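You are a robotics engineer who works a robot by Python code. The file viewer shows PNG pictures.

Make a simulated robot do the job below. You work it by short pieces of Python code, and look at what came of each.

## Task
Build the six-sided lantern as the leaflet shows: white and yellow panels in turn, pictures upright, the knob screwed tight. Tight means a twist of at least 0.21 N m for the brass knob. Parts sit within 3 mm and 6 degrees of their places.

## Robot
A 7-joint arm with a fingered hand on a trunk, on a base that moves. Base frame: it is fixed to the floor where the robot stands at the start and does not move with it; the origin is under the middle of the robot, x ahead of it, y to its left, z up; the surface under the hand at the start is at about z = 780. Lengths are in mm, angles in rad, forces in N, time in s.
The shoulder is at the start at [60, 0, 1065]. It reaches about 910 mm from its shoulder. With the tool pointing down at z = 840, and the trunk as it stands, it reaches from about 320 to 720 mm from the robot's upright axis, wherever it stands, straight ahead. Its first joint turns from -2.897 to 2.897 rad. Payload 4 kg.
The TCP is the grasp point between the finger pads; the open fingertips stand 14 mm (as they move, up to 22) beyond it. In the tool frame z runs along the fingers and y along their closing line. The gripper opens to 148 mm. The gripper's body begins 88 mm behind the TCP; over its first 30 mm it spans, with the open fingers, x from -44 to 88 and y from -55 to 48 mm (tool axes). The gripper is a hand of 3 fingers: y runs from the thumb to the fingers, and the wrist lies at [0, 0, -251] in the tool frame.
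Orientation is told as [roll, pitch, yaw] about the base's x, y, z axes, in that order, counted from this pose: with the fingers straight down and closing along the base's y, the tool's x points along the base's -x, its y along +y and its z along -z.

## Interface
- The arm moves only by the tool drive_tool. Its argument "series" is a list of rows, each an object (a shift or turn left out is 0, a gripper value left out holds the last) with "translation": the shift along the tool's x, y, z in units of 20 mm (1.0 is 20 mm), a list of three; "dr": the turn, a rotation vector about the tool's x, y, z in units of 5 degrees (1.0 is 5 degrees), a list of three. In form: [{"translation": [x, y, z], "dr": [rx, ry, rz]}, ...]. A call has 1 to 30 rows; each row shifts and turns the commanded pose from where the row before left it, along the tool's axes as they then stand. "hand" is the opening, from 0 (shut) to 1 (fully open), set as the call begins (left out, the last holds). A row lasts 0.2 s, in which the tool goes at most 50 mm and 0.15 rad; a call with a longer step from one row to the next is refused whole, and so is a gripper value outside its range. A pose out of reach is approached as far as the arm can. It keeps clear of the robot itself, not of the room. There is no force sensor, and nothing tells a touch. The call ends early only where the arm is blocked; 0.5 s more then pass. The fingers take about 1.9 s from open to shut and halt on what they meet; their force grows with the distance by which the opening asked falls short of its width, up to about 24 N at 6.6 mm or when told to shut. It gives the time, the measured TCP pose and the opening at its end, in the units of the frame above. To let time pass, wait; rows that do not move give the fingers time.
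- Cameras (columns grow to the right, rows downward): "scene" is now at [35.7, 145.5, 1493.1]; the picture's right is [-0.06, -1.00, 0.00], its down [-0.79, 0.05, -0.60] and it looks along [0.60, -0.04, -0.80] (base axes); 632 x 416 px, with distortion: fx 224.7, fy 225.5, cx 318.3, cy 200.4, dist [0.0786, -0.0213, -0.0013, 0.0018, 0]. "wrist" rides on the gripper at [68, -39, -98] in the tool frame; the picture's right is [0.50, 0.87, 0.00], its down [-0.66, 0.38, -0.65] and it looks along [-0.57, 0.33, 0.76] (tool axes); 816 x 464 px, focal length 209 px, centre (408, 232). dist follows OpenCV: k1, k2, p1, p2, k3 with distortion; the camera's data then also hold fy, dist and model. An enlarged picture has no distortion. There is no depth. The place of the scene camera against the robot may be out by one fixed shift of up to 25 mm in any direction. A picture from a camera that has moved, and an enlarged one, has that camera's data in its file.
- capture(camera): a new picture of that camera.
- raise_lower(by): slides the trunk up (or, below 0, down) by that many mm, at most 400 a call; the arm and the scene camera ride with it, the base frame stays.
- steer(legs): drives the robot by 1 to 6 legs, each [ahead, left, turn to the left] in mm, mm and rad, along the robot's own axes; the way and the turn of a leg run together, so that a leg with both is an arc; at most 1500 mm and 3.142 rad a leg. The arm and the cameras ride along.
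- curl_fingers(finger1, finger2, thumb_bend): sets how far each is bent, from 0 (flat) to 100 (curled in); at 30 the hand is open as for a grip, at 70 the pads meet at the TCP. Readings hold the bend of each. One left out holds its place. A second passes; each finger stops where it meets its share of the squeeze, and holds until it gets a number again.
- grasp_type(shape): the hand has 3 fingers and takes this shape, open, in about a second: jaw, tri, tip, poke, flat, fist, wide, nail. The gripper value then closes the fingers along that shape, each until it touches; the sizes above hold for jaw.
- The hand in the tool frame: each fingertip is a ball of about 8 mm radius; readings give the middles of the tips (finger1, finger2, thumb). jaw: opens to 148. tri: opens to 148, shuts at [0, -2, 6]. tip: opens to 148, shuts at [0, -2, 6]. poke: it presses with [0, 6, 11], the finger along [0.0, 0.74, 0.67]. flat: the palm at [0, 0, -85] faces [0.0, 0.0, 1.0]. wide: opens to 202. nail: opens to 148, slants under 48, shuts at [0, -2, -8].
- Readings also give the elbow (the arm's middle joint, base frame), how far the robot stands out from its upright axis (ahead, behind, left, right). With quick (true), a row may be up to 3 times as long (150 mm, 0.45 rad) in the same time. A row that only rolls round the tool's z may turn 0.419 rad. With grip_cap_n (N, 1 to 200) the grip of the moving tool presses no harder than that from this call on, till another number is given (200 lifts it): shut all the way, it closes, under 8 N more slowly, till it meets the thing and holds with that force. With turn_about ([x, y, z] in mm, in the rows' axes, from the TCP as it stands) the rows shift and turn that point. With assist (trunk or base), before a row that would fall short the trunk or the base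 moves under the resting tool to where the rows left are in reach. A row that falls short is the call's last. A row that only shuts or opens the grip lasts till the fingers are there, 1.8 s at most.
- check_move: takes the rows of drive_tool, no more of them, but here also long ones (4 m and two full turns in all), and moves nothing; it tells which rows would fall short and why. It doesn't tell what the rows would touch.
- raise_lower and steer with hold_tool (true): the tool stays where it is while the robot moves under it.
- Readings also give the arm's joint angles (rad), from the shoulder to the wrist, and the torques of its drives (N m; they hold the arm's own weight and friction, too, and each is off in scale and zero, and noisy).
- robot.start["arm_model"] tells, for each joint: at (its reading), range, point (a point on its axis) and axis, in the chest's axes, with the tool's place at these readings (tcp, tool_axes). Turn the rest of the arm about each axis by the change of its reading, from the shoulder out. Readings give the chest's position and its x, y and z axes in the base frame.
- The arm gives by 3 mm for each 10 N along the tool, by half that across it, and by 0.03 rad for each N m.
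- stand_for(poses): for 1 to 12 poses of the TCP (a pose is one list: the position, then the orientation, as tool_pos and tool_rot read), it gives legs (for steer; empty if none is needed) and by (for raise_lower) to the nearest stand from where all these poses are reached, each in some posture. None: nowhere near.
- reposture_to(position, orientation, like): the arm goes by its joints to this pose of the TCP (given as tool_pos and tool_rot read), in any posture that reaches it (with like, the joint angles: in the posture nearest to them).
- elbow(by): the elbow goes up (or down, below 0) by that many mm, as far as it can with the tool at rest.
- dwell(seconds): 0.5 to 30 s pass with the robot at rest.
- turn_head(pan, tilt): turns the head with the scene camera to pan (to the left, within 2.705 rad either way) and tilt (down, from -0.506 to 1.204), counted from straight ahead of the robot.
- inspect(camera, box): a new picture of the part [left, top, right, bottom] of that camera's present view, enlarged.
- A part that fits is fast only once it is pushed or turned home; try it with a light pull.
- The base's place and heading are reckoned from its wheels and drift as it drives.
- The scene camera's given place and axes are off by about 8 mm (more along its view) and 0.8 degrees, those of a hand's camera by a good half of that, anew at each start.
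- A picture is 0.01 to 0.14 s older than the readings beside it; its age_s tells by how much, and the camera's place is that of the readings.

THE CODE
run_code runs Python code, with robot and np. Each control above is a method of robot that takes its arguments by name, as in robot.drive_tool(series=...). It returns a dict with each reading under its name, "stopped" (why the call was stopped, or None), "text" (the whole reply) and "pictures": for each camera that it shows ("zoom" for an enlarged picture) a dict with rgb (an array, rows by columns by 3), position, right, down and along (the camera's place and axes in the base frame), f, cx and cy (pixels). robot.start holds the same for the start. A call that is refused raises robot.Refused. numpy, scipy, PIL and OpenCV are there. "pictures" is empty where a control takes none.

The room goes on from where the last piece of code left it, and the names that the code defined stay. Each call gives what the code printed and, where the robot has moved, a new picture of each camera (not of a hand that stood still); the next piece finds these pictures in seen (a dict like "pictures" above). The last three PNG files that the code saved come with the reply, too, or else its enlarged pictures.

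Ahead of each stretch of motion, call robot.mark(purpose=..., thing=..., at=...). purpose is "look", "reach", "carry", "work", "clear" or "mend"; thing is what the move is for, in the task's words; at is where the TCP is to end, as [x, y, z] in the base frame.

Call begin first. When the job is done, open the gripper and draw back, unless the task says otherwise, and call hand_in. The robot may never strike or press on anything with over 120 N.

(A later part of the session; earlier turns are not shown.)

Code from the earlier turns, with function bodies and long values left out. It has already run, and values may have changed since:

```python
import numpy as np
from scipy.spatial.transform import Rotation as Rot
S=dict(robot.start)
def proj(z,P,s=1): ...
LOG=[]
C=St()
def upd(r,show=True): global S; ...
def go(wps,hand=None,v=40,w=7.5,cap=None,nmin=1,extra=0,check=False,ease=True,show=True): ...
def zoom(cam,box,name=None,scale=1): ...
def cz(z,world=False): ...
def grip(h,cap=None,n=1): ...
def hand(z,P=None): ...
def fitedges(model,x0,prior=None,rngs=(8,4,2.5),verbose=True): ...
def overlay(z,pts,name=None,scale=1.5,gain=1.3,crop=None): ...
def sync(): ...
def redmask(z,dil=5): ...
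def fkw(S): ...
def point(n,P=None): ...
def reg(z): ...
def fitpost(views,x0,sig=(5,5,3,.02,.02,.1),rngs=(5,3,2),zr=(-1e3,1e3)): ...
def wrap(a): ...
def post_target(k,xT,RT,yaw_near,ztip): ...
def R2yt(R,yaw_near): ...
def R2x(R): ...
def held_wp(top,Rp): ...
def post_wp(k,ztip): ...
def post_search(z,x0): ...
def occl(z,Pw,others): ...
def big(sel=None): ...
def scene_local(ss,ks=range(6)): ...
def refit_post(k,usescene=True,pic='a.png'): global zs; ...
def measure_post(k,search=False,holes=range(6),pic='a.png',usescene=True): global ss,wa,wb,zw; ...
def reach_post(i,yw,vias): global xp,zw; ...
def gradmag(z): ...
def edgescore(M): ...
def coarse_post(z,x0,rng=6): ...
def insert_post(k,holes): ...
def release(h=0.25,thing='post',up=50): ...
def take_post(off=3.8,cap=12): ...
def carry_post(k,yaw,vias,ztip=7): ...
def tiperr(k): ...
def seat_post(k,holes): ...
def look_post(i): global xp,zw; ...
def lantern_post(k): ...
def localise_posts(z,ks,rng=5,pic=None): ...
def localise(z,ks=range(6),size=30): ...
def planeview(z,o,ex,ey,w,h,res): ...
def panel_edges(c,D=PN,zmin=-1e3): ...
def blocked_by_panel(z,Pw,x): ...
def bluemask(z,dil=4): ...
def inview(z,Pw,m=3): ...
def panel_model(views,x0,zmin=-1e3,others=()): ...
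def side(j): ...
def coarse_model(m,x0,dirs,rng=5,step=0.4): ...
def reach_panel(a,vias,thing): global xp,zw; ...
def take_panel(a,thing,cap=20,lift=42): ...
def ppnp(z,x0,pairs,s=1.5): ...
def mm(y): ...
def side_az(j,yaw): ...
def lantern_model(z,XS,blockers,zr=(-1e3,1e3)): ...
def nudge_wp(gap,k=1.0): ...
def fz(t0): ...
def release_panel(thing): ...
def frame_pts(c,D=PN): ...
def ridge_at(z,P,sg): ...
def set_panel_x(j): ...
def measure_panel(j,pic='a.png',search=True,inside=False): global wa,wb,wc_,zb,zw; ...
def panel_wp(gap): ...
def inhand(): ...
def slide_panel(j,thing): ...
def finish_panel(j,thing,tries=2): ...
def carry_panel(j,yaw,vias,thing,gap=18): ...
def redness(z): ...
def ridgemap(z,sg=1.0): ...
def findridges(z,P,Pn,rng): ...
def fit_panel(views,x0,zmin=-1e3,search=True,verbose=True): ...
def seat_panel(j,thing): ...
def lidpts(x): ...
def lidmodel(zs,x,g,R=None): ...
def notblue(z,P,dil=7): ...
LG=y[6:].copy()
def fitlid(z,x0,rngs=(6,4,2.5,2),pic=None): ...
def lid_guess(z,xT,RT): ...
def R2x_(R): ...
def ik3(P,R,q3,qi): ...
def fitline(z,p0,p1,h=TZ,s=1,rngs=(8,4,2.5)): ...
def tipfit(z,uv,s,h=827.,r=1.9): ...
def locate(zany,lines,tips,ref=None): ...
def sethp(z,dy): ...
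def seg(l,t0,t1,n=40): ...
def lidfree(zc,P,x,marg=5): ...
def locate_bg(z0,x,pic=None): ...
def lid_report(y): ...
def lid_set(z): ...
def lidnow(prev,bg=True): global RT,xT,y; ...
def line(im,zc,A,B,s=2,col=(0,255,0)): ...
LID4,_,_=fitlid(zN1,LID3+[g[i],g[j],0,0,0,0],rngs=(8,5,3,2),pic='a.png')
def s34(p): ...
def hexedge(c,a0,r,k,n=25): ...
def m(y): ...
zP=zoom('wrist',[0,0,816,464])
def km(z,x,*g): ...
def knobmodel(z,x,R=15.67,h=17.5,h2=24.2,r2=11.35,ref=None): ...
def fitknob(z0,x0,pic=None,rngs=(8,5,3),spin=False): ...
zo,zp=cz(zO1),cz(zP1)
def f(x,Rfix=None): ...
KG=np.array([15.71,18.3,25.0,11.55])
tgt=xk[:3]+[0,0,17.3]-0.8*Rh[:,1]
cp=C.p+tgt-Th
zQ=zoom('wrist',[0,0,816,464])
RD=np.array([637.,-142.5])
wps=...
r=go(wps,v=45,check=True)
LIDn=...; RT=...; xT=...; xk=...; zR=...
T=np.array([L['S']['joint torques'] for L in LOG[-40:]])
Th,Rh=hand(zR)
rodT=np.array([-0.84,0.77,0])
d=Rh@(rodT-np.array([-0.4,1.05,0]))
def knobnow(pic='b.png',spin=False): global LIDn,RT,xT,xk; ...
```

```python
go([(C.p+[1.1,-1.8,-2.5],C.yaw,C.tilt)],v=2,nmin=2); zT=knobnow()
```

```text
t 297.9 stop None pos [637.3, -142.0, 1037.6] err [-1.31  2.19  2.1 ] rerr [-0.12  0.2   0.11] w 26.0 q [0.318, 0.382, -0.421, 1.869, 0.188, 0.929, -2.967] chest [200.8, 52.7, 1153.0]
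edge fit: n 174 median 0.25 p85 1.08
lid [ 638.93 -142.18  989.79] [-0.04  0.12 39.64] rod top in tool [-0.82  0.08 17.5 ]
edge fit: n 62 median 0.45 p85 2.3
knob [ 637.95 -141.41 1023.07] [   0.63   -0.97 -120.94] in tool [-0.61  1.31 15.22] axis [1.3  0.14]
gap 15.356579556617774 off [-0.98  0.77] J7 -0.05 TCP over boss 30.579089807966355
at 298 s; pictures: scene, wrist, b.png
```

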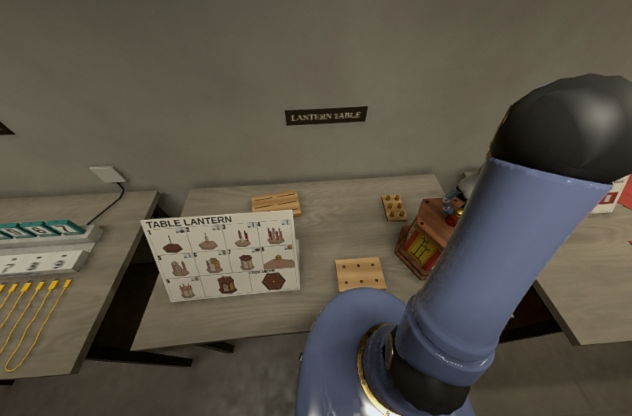

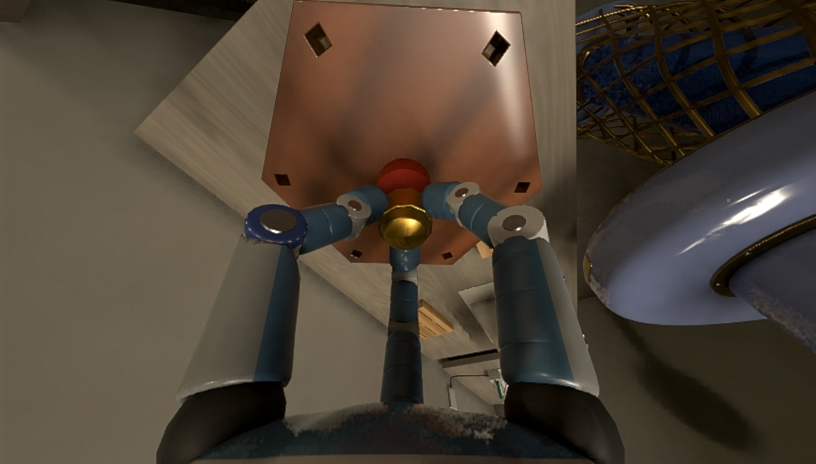

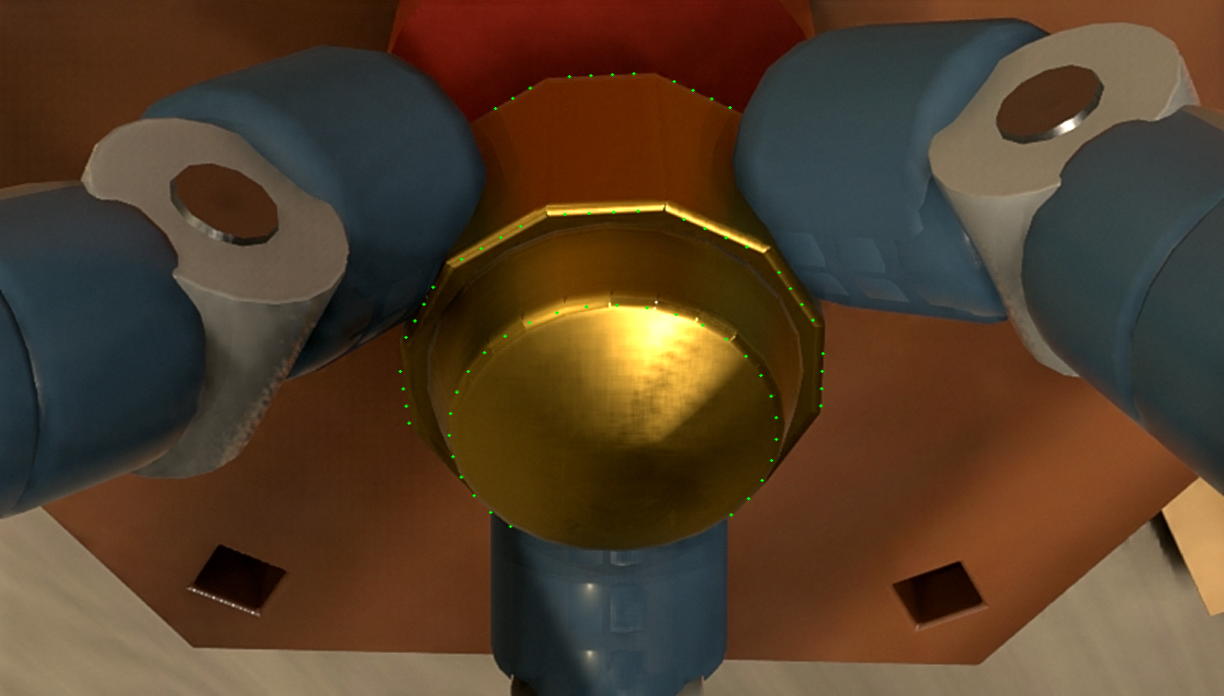

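```python
t0=np.array(S['joint torques'])
go([(C.p+[0.6,-0.2,-6.5],C.yaw,C.tilt)],v=2.5,nmin=2); print('fz',fz(t0)); zT=knobnow()
```

```text
t 298.9 stop None pos [638.4, -144.3, 1031.6] err [-0.81  0.09  2.6 ] rerr [-0.12  0.2   0.11] w 26.1 q [0.325, 0.394, -0.417, 1.874, 0.195, 0.913, -2.974] chest [200.8, 52.7, 1153.0]
fz 0.8879750620086754
edge fit: n 182 median 0.18 p85 0.74
lid [ 638.7  -142.7   989.76] [-0.1  -0.02 39.6 ] rod top in tool [-0.65  1.22 10.66]
edge fit: n 66 median 0.57 p85 2.02
knob [ 638.54 -142.57 1016.16] [   0.46   -1.12 -120.67] in tool [-0.62  1.42 15.26] axis [1.26 0.4 ]
gap 8.486506992613911 off [-0.16  0.12] J7 -0.01 TCP over boss 23.74434047460973
at 299 s; pictures: scene, wrist, b.png
```

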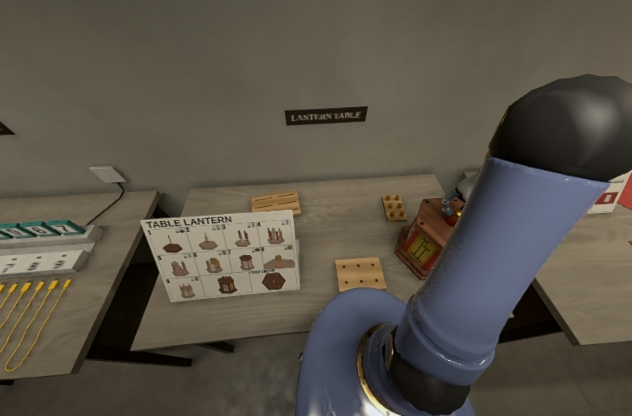

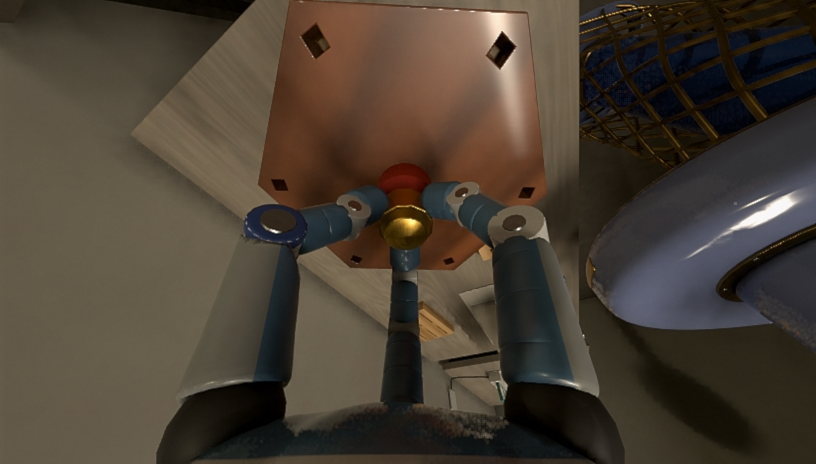

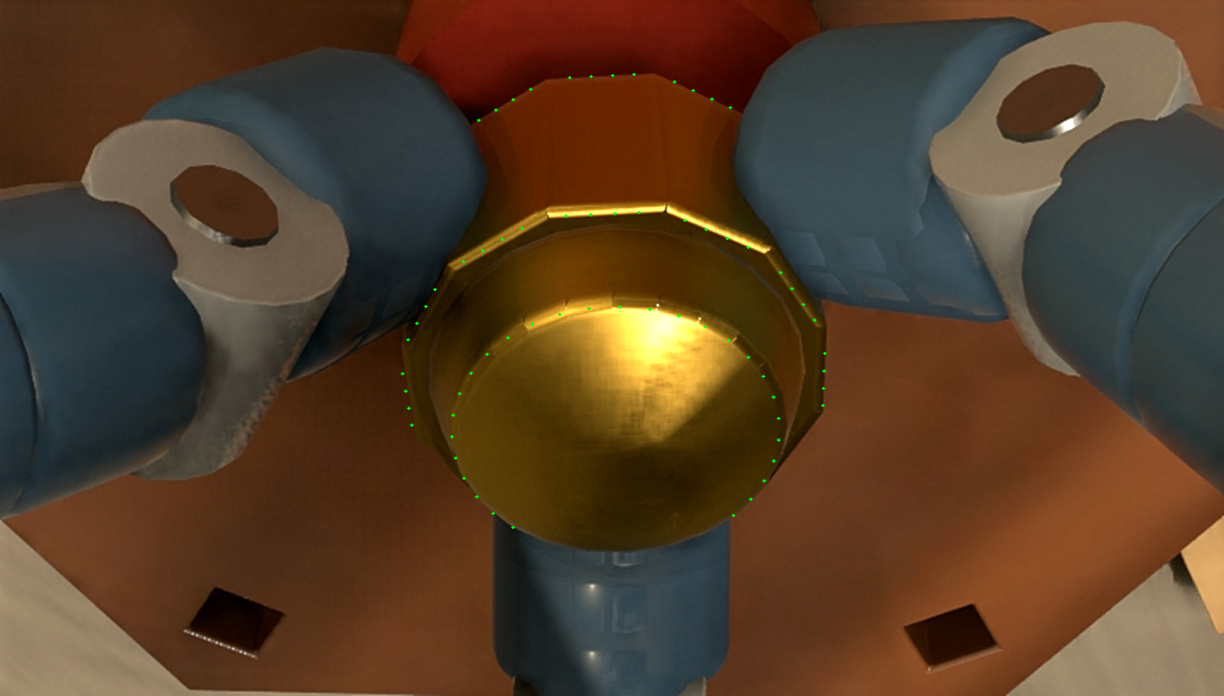

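```python
go([(C.p+[0,0.1,-3.5],C.yaw,C.tilt)],v=2,nmin=2); print('fz',fz(t0)); zT=knobnow()
```

```text
t 299.6 stop None pos [638.3, -142.8, 1028.0] err [-0.91  1.49  2.5 ] rerr [-0.11  0.36  0.11] w 26.6 q [0.325, 0.401, -0.415, 1.876, 0.197, 0.908, -2.974] chest [200.7, 52.7, 1153.0]
fz 1.8736513995019946
edge fit: n 179 median 0.2 p85 0.77
lid [ 638.79 -142.61  989.93] [-0.17  0.02 39.58] rod top in tool [-0.77  1.27  8.03]
edge fit: n 66 median 0.64 p85 2.29
knob [ 638.23 -142.59 1013.85] [   0.38    0.87 -120.41] in tool [-0.41  1.65 15.12] axis [-0.14 -0.83]
gap 5.998333571400465 off [-0.55  0.02] J7 0.04 TCP over boss 21.115838946075726
at 300 s; pictures: scene, wrist, b.png
```

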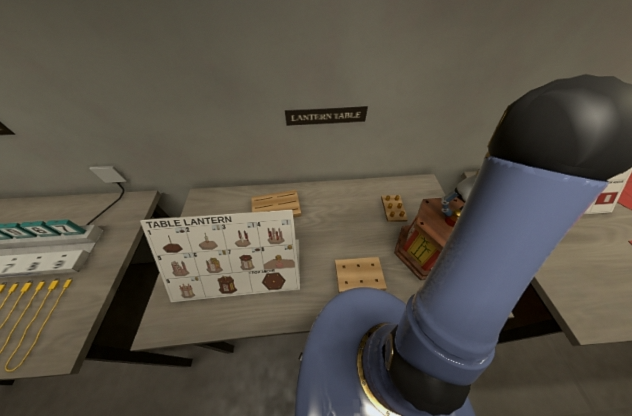

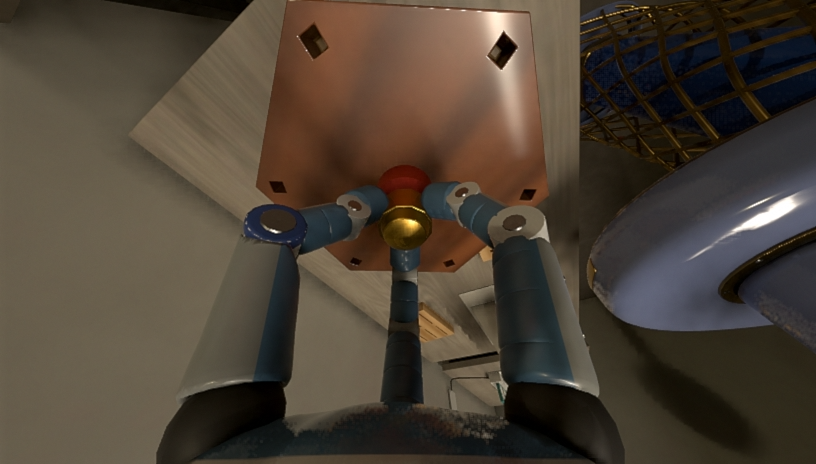

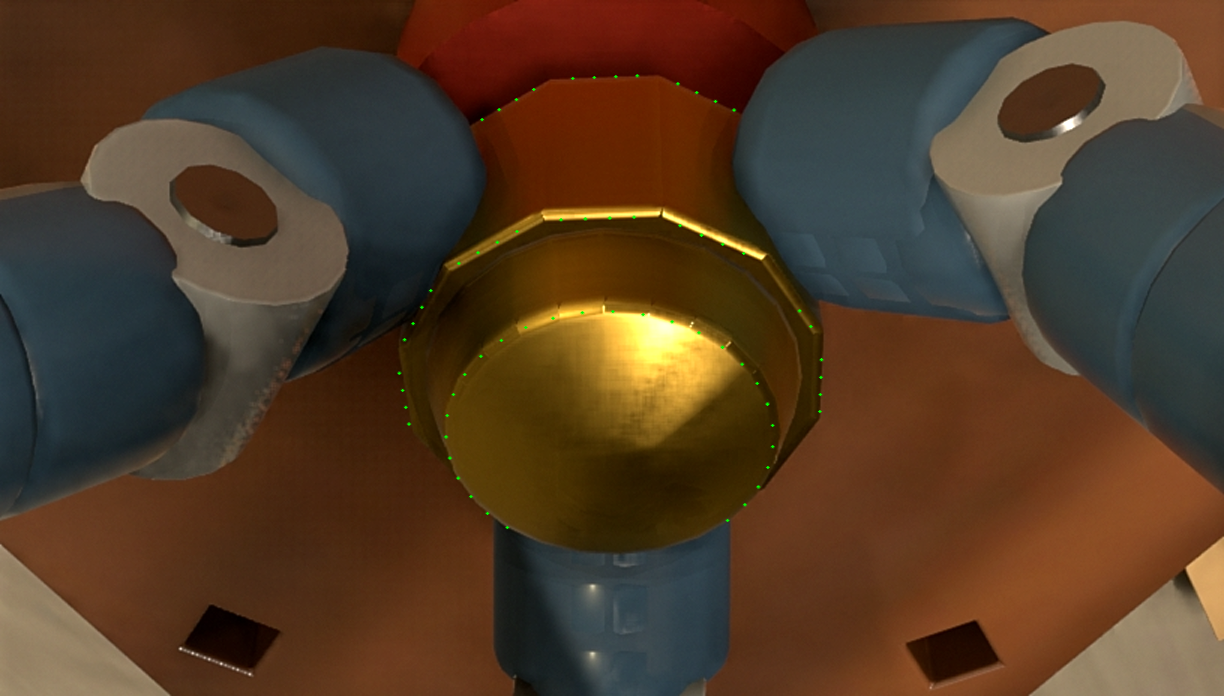

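```python
def roll(deg,feed=0.,about=(-0.55,1.2,0),step=22.,hand=None,cap=None,lead=0,shift=(0,0,0),show=True):
    """deg>0: clockwise from above; feed>0: down"""
    n=max(1,int(np.ceil(abs(deg)/step))); about=np.array(about,float); rows=[{'translation':[0,0,0],'dr':[0,0,0]}]*lead
    R=C.R.copy(); piv=C.p+R@about; dR=Rot.from_rotvec([0,0,np.radians(deg/n)]).as_matrix()
    for i in range(n):
        t=np.array([0,0,feed/n])+R.T@np.array(shift,float)/n
        rows.append({'translation':[float(v) for v in t/20],'dr':[0,0,float(deg/n/5)]}); piv=piv+R@t; R=R@dR
    kw={}
    if hand is not None: kw['hand']=float(hand)
    if cap is not None: kw['grip_cap_n']=float(cap)
    if np.any(about): kw['turn_about']=[float(v) for v in about]
    r=robot.drive_tool(series=rows,**kw)
    C.p=piv-R@about; C.yaw-=deg; C.R=R; yw,tl=R2yt(R,C.yaw); C.yaw,C.tilt=yw,tl; upd(r,show)
    if r['stopped']: print('STOPPED',r['text'])
    return r
robot.mark(purpose='work',thing='brass knob',at=[638.5,-142.6,1023.])
try:
    roll(168,1.5,step=14)
except robot.Refused as e:
    print('refused',e)
print('fz',fz(t0)); zT=knobnow(spin=True)
```

```text
t 302.4 stop None pos [637.1, -141.7, 1027.8] err [-1.07  0.18  3.8 ] rerr [ 0.06  0.04 -0.17] w 26.5 q [-0.124, 0.581, -1.023, 1.888, 0.588, 1.007, -0.36] chest [200.5, 53.5, 1153.7]
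fz 4.635054771654318
edge fit: n 170 median 0.23 p85 0.69
lid [ 637.71 -144.24  989.47] [-0.02 -0.04 39.66] rod top in tool [-1.79  1.94  7.57]
edge fit: n 64 median 0.47 p85 2.35
knob [ 637.28 -143.14 1011.51] [ 1.07 -0.22 70.58] in tool [-1.16  0.93 16.54] axis [-0.9  0.6]
gap 4.11562233049797 off [-0.42  1.1 ] J7 0.04 TCP over boss 20.65249785834733
at 302 s; pictures: scene, wrist, b.png
```

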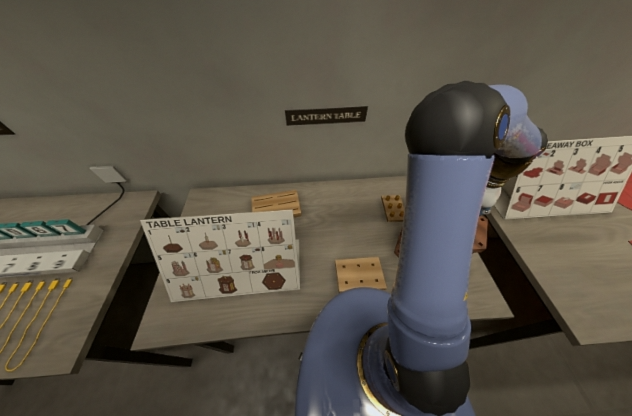

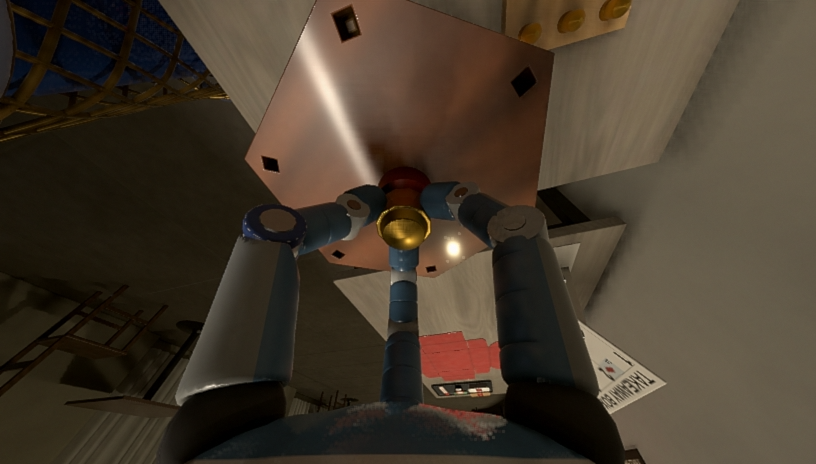

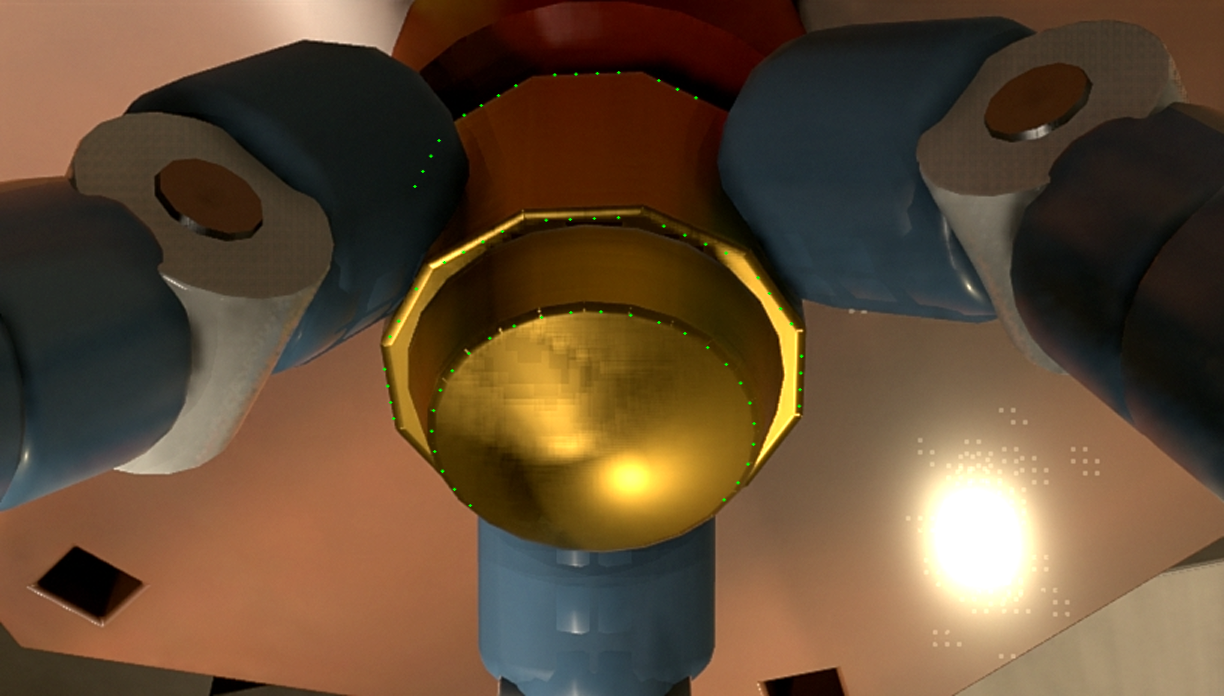

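```python
print(S["joints allow a turn about the tool's z of"])
def knobz(z0,pic='b.png'):
    """knob taken as upright on the rod: fit its height and spin, with the sideways place free"""
    global LIDn,KS
    z1=zoom('wrist',[170,0,650,330]); zc=cz(z1)
    P=lidmodel([(zc,slice(None))],LIDn,LG)[0][1]; mk=notblue(zc,P); mk[-64:]=False; g=np.arange(-4,4.1,1.)
    sc=np.array([[edgescore(lidmodel([(zc,mk)],LIDn+[a,b,0,0,0,0],LG)) for b in g] for a in g]); i,j=np.unravel_index(sc.argmax(),sc.shape)
    x0=LIDn+[g[i],g[j],0,0,0,0]; g=np.radians(np.arange(-12,12.1,.5)); x0[5]+=g[np.argmax([edgescore(lidmodel([(zc,mk)],x0+[0,0,0,0,0,a],LG)) for a in g])]
    LIDn=fitedges(lambda y:lidmodel([(zc,mk)],y,LG),x0,rngs=(6,4,2.5,2),verbose=False); Th,Rh=hand(z0)
    Rl=Rot.from_rotvec([LIDn[3],LIDn[4],0]).as_matrix(); boss=LIDn[:3]+Rl[:,2]*17.92+np.r_[RODOFF,0]
    q=proj(cz(z0),boss+[0,0,17])[0]; z=zoom('wrist',[q[0]-70,q[1]-45,q[0]+70,q[1]+45]); zc=cz(z); v=zc['position']-boss; s=np.array([-v[1],v[0],0]); s/=np.linalg.norm(s)
    X=lambda y:np.r_[boss+Rl[:,2]*y[0]+s*y[1],LIDn[3:5],y[2]]
    best=max((edgescore([(zc,*knobmodel(zc,X([h,0,a]),*KG))]),h,a) for h in np.arange(-1,6.6,.5) for a in np.radians(np.arange(0,30,2.)))
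    y0=np.array([best[1],0,best[2]]); mk=notblue(zc,knobmodel(zc,X(y0),*KG)[0],5)
    m=lambda y:[(zc,*[P[mk] for P in knobmodel(zc,X(y),*KG,ref=X(y0))])]
    KS=fitedges(m,y0,rngs=(6,4,3),verbose=False)
    if pic: overlay(zc,[m(KS)[0][1]],pic,1.2,1.4)
    print('lid',LIDn[:3],np.degrees(LIDn[3:]),'| gap %.2f side %.2f corner %.1f'%(KS[0],KS[1],np.degrees(KS[2])%30),'fingers off flats %.1f'%((C.yaw+30-np.degrees(KS[2]))%30-15),'| rod in tool',Rh.T@(boss+Rl[:,2]*KS[0]-Th),'J7',S['joint torques'][6])
RODOFF=np.array([-0.27,0.46])
def look(pic='b.png'):
    z=zoom('wrist',[0,0,816,464]); reg(z); knobz(z,pic); return z
zT=look(None)
roll(162,0.3,step=21); print('fz',fz(t0)); zT=look(); print(S["joints allow a turn about the tool's z of"])
```

```text
[3.84, -3.142]
lid [ 637.7  -144.23  989.48] [-0.02 -0.05 39.66] | gap 4.07 side 0.28 corner 29.0 fingers off flats 10.0 | rod in tool [-1.6   1.4  16.58] J7 0.04
t 304.4 stop None pos [638.2, -142.9, 1027.4] err [-1.59  1.03  3.7 ] rerr [-0.4   0.04 -0.09] w 26.1 q [-0.311, 1.04, -1.524, 1.883, 1.072, 1.367, 2.114] chest [201.1, 53.4, 1155.0]
fz 8.004016740773135
lid [ 638.4  -141.75  989.97] [-0.05  0.23 39.4 ] | gap 3.58 side -0.43 corner 29.2 fingers off flats -2.2 | rod in tool [-1.68  1.57 16.38] J7 -0.02
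[1.047, -5.934]
at 304 s; pictures: scene, wrist, b.png
```

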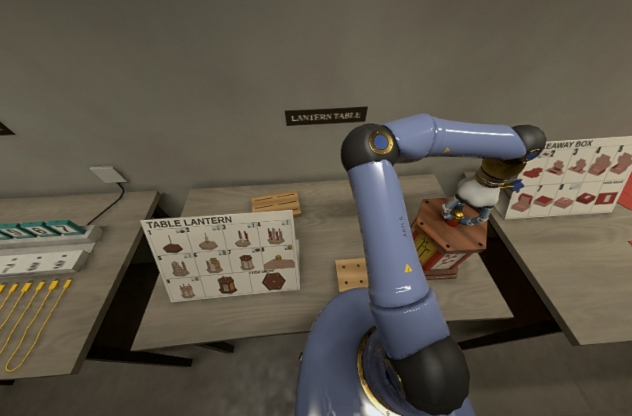

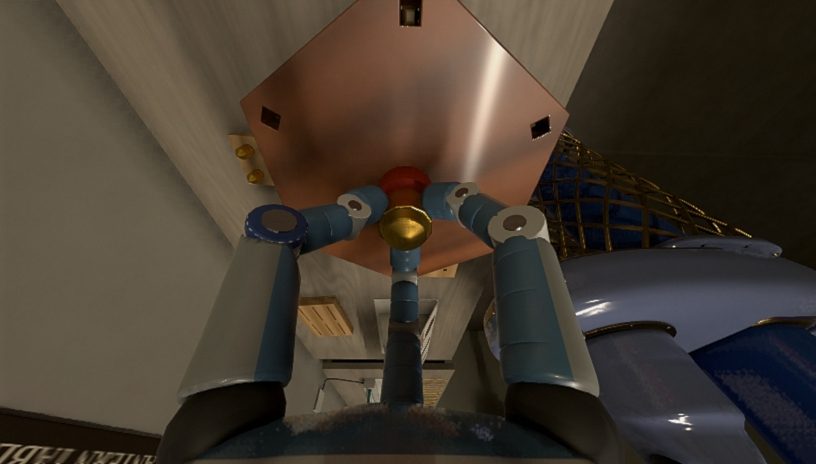

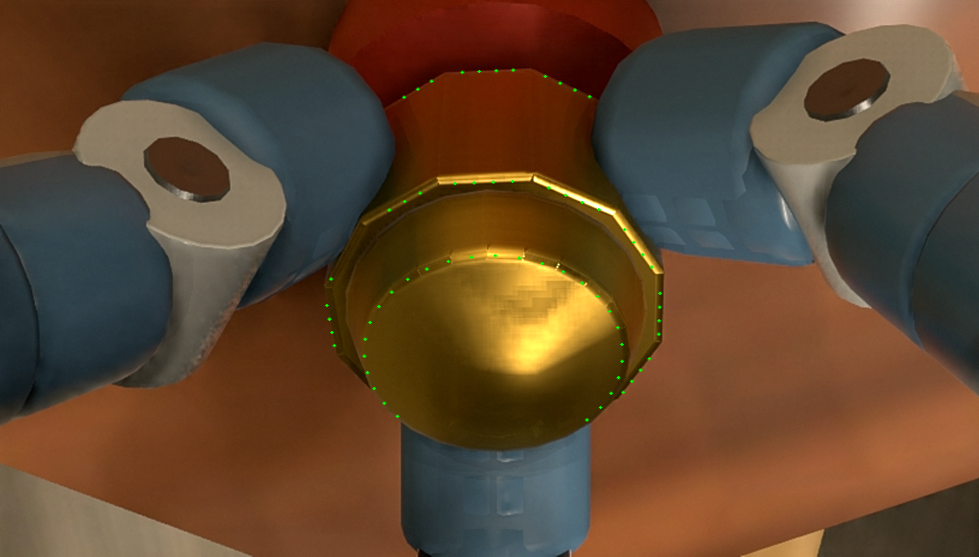

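```python
zs=zoom('scene',[432,195,488,237],'a.png',1.4)
def back(deg,up=0.): return roll(-deg,-up,step=23.6,hand=0.28,lead=1)
back(330,1.3); zT=look('b.png'); print(S["joints allow a turn about the tool's z of"])
```

```text
t 308.8 stop None pos [637.1, -143.0, 1027.3] err [-2.11  1.29  2.3 ] rerr [-0.29  0.04  0.23] w 42.8 q [0.351, 0.394, -0.38, 1.885, 0.178, 0.892, -2.958] chest [200.9, 53.0, 1154.8]
lid [ 638.37 -142.46  990.34] [-0.07 -0.04 39.64] | gap 3.79 side 0.09 corner 29.1 fingers off flats -2.1 | rod in tool [-1.14  1.28 15.76] J7 -0.03
[6.283, -0.175]
at 309 s; pictures: scene, wrist, a.png, b.png
```

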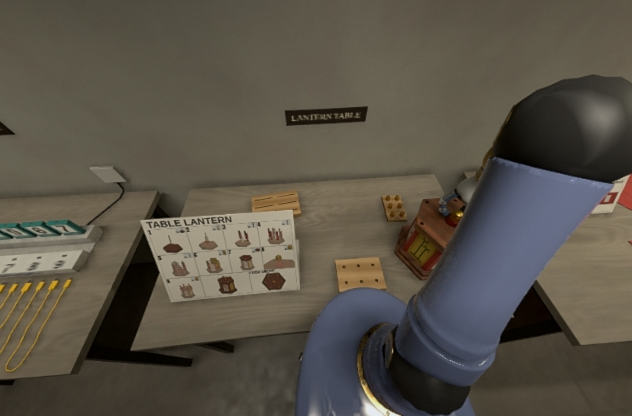

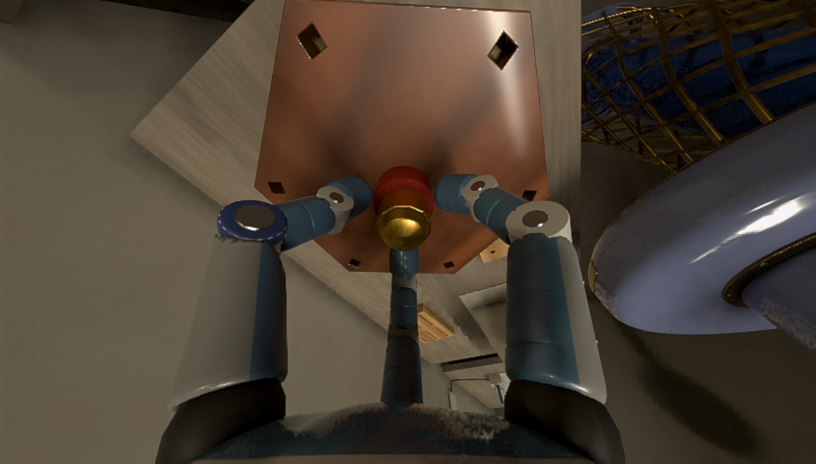

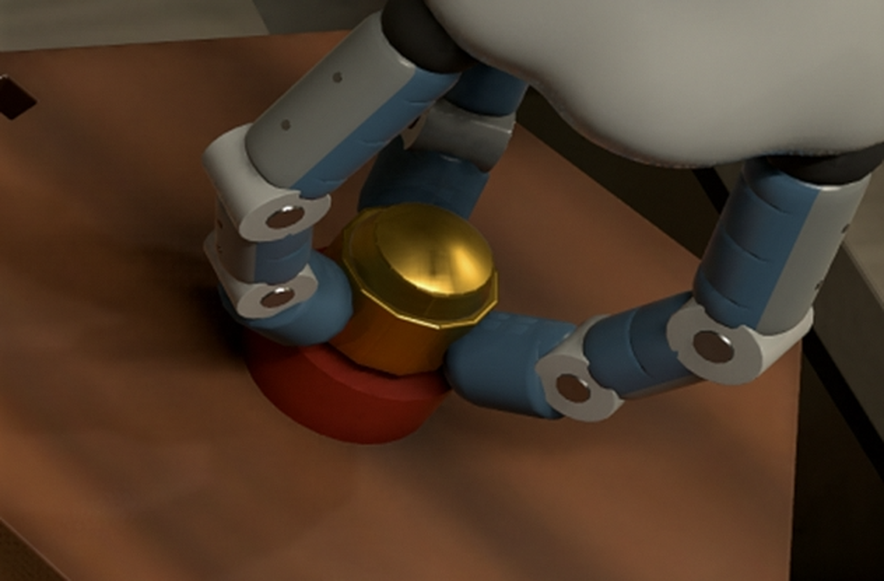

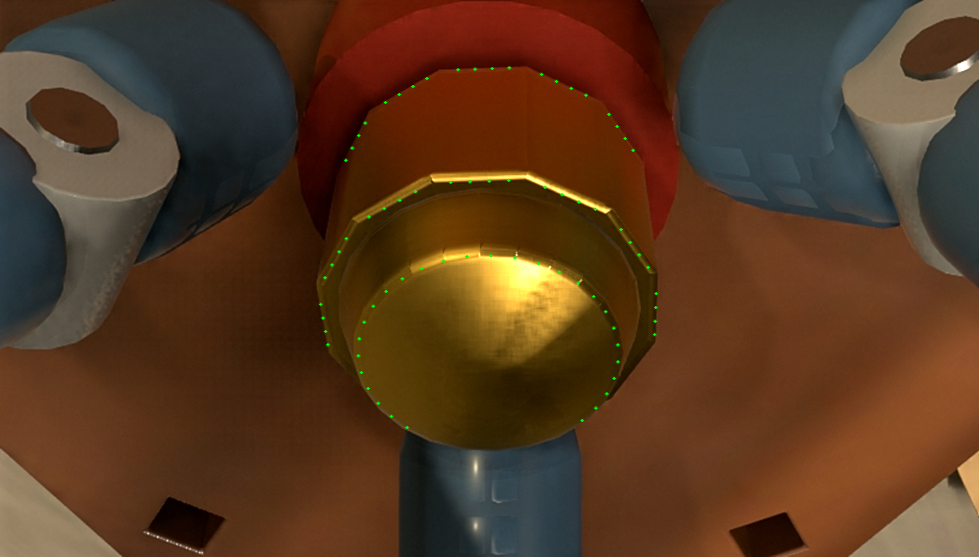

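```python
t0=np.array(S['joint torques'])
roll(360,1.1,step=23.6,hand=0.0,cap=12,lead=1); print('fz',fz(t0)); zT=look(); print(S["joints allow a turn about the tool's z of"])
zs=zoom('scene',[432,195,488,237],'a.png',1.4)
```

```text
t 314.0 stop None pos [637.9, -145.4, 1026.0] err [-1.31 -1.11  2.1 ] rerr [-0.24  0.16  0.11] w 25.9 q [-0.307, 1.108, -1.578, 1.887, 1.127, 1.433, 2.594] chest [201.0, 53.5, 1154.9]
fz 0.1723183428983414
lid [ 639.17 -143.46  990.22] [-0.04 -0.03 39.68] | gap 2.84 side 0.36 corner 2.7 fingers off flats -5.7 | rod in tool [-1.46  2.   15.16] J7 -0.02
[0.524, -6.283]
at 314 s; pictures: scene, wrist, b.png, a.png
```

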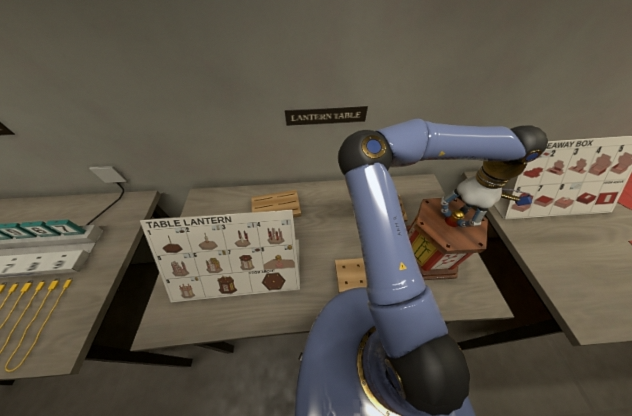

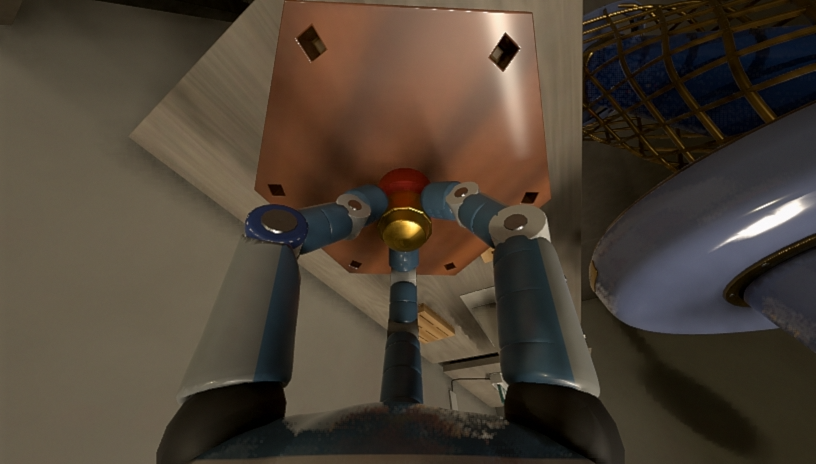

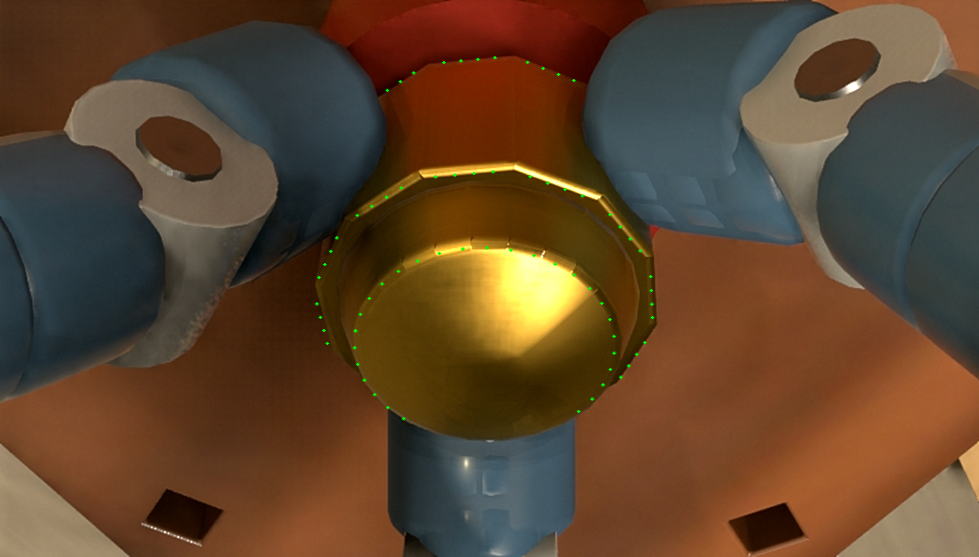

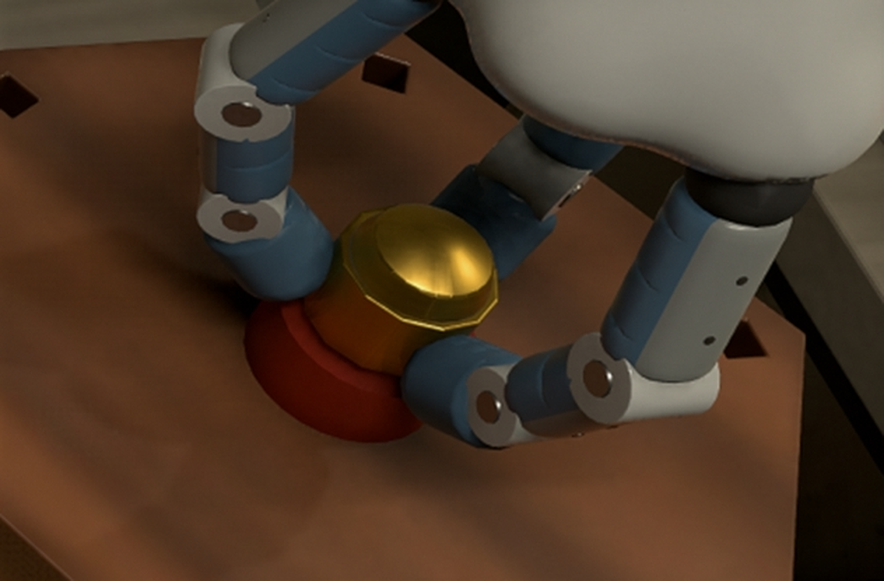

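```python
back(363,1.3); zT=look(None); t0=np.array(S['joint torques'])
roll(363,1.1,step=23.6,hand=0.0,cap=12,lead=1); print('fz',fz(t0)); zT=look()
zs=zoom('scene',[432,195,488,237],'a.png',1.4)
```

```text
t 319.5 stop None pos [638.9, -143.1, 1028.1] err [-0.38  1.17  2.9 ] rerr [-0.04  0.19 -0.19] w 40.9 q [0.37, 0.396, -0.358, 1.878, 0.171, 0.899, -2.997] chest [200.7, 53.7, 1155.2]
lid [ 638.83 -142.27  990.23] [-0.17 -0.   39.6 ] | gap 2.47 side -0.01 corner 2.5 fingers off flats -2.5 | rod in tool [-0.29  2.13 17.63] J7 -0.03
t 324.2 stop None pos [638.8, -143.7, 1026.3] err [-0.41  0.59  2.2 ] rerr [-0.33  0.01 -0.12] w 25.8 q [-0.307, 1.093, -1.564, 1.885, 1.115, 1.417, 2.608] chest [200.0, 52.7, 1154.8]
fz 7.405627195230609
lid [ 639.05 -141.98  989.75] [-0.11  0.01 39.58] | gap 1.53 side 0.06 corner 3.2 fingers off flats -6.2 | rod in tool [-1.17  2.36 17.48] J7 0.02
at 324 s; pictures: scene, wrist, b.png, a.png
```

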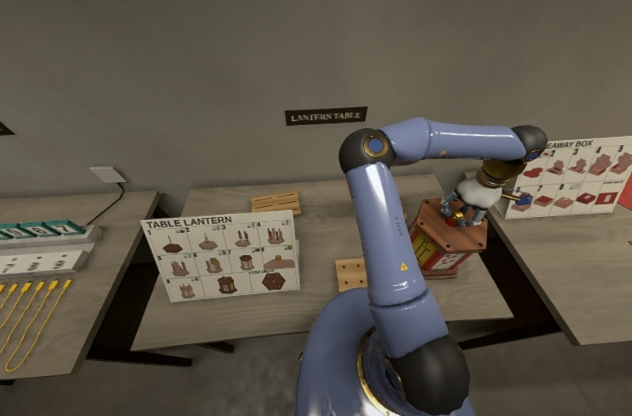

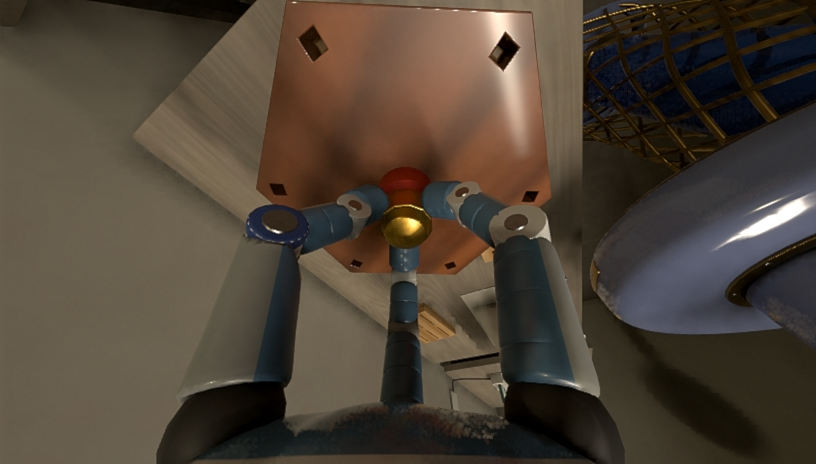

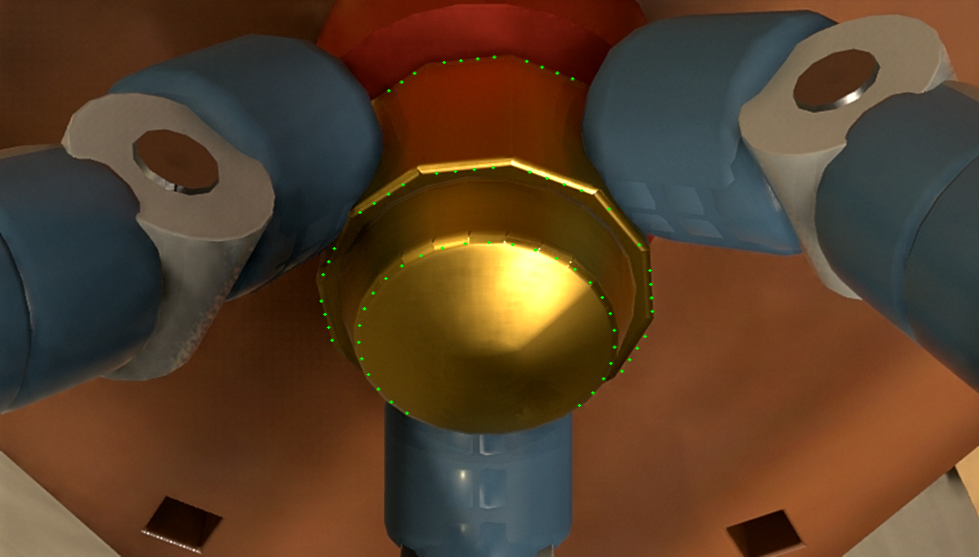

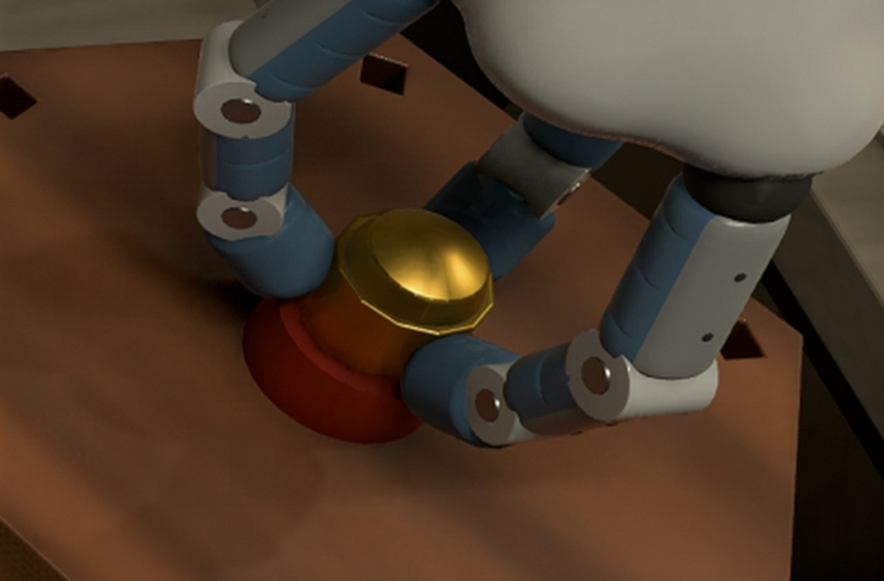

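```python
def J7(n=12):
    v=[]
    for i in range(n):
        r=robot.capture(camera='wrist')
        if 'joint torques' not in r: return S['joint torques'][6],None
        v.append(r['joint torques'][6])
    return np.mean(v),np.std(v)
print('J7 at the end of a free stroke',J7())
back(363,0.); zT=look(None); t0=np.array(S['joint torques']); print('J7 open',J7())
for i in range(3):
    roll(121,0.35,step=20.2,**(dict(hand=0.0,cap=12,lead=1) if i==0 else {})); j=J7(); print('fz',fz(t0),'J7',j); zT=look()
    lag=(C.yaw+30-np.degrees(KS[2]))%30-15
    if abs(j[0])>0.12 or abs(np.degrees(LIDn[5])-39.6)>1: break
```

```text
J7 at the end of a free stroke (0.02, None)
t 328.9 stop None pos [637.7, -145.0, 1026.3] err [-1.58 -0.73  2.2 ] rerr [-0.24  0.23  0.32] w 40.8 q [0.405, 0.391, -0.312, 1.881, 0.145, 0.892, -2.985] chest [199.9, 52.8, 1154.4]
lid [ 638.26 -143.55  990.25] [-0.14  0.02 39.62] | gap 1.26 side -0.03 corner 3.2 fingers off flats -3.2 | rod in tool [-1.02  1.64 17.75] J7 0.01
J7 open (0.01, None)
t 331.5 stop None pos [636.6, -142.4, 1025.1] err [-0.92  0.39  1.35] rerr [-0.24  0.15 -0.15] w 26.2 q [0.068, 0.468, -0.742, 1.892, 0.386, 0.929, -1.066] chest [199.8, 52.9, 1154.3]
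fz 1.6970054075397945 J7 (-0.02, None)
lid [ 638.06 -143.64  989.4 ] [ 0.07 -0.13 39.62] | gap 0.69 side -0.53 corner 4.1 fingers off flats -5.1 | rod in tool [-1.05  0.97 17.1 ] J7 -0.02
t 333.2 stop None pos [637.5, -140.3, 1024.6] err [-2.2   1.75  1.2 ] rerr [0.02 0.02 0.01] w 26.7 q [-0.227, 0.719, -1.215, 1.888, 0.768, 1.1, 0.737] chest [199.9, 52.7, 1154.5]
fz 0.6721010134765997 J7 (-0.04, None)
lid [ 637.61 -142.27  989.92] [ 0.05  0.03 39.64] | gap -0.03 side 0.35 corner 6.8 fingers off flats -8.8 | rod in tool [-1.47  1.73 17.74] J7 -0.04
t 334.9 stop None pos [638.2, -143.4, 1023.9] err [-1.02  0.89  0.85] rerr [-0.08  0.24 -0.06] w 26.7 q [-0.302, 1.065, -1.534, 1.883, 1.093, 1.389, 2.62] chest [199.8, 52.9, 1155.0]
fz 3.413404931329177 J7 (-0.02, None)
lid [ 638.36 -142.15  988.96] [ 0.09  0.12 39.77] | gap 0.47 side 0.16 corner 3.2 fingers off flats -6.2 | rod in tool [-1.29  1.88 16.77] J7 -0.02
at 335 s; pictures: scene, wrist, b.png
```

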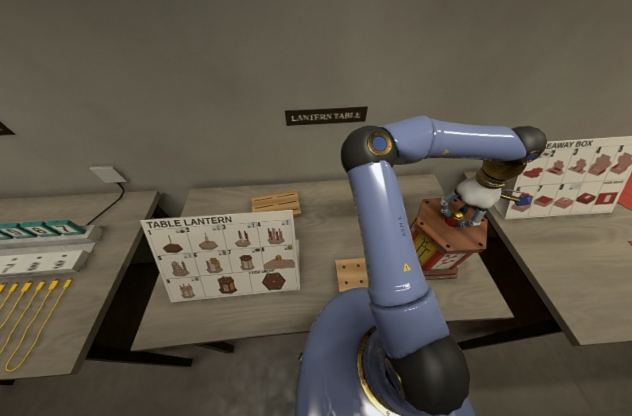

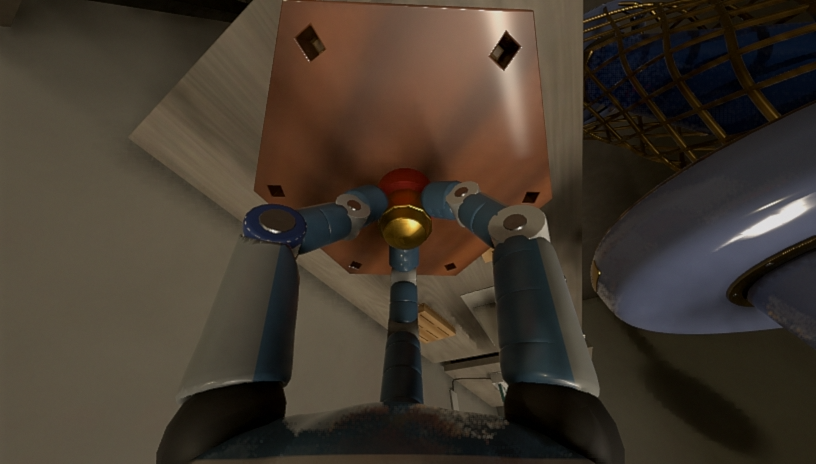

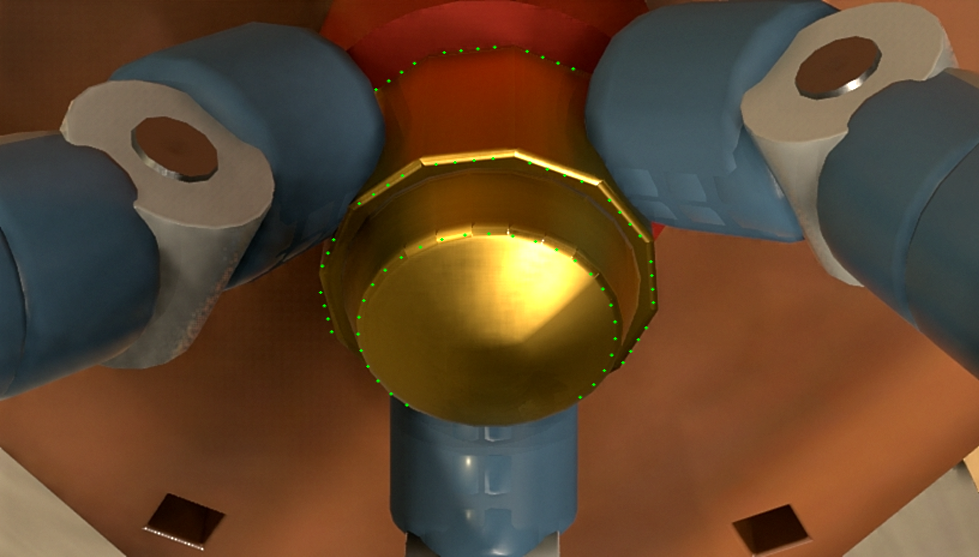

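```python
back(363,-0.3); zT=look(None); t0=np.array(S['joint torques'])
for i in range(8):
    roll(45,2.0 if i==0 else 0.15,step=15,**(dict(hand=0.0,cap=20,lead=1) if i==0 else {})); j=S['joint torques'][6]; print('fz',fz(t0)); zT=look()
    if abs(j)>0.11 or abs(np.degrees(LIDn[5])-39.6)>1: break
```

```text
t 339.6 stop None pos [637.4, -145.0, 1024.4] err [-1.88 -0.73  1.65] rerr [-0.24 -0.09  0.38] w 42.3 q [0.415, 0.391, -0.304, 1.888, 0.147, 0.88, -2.986] chest [199.7, 52.7, 1154.4]
lid [ 638.96 -142.79  990.33] [-0.42  0.32 39.59] | gap -1.03 side -0.16 corner 4.0 fingers off flats -4.0 | rod in tool [-2.09  1.93 17.35] J7 0.01
t 341.9 stop None pos [637.5, -144.5, 1022.5] err [-0.78 -0.27  1.75] rerr [-0.17  0.04 -0.  ] w 26.8 q [0.3, 0.412, -0.447, 1.89, 0.222, 0.885, -2.258] chest [199.6, 52.8, 1154.4]
fz 3.108449590904941
lid [ 638.93 -143.17  989.82] [ 0.11  0.1  39.66] | gap -0.02 side -0.61 corner 24.3 fingers off flats -9.3 | rod in tool [-0.86  1.44 15.15] J7 0.02
t 343.0 stop None pos [635.8, -143.7, 1021.0] err [-1.79 -0.21  0.4 ] rerr [ 0.12  0.19 -0.03] w 26.1 q [0.161, 0.445, -0.628, 1.894, 0.328, 0.906, -1.567] chest [199.8, 52.4, 1154.9]
fz 3.8920428669009466
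lid [ 637.86 -142.87  989.47] [-0.03  0.03 39.29] | gap -0.26 side -0.32 corner 20.5 fingers off flats 9.5 | rod in tool [-0.55  1.73 15.24] J7 0.16
at 343 s; pictures: scene, wrist, b.png
```

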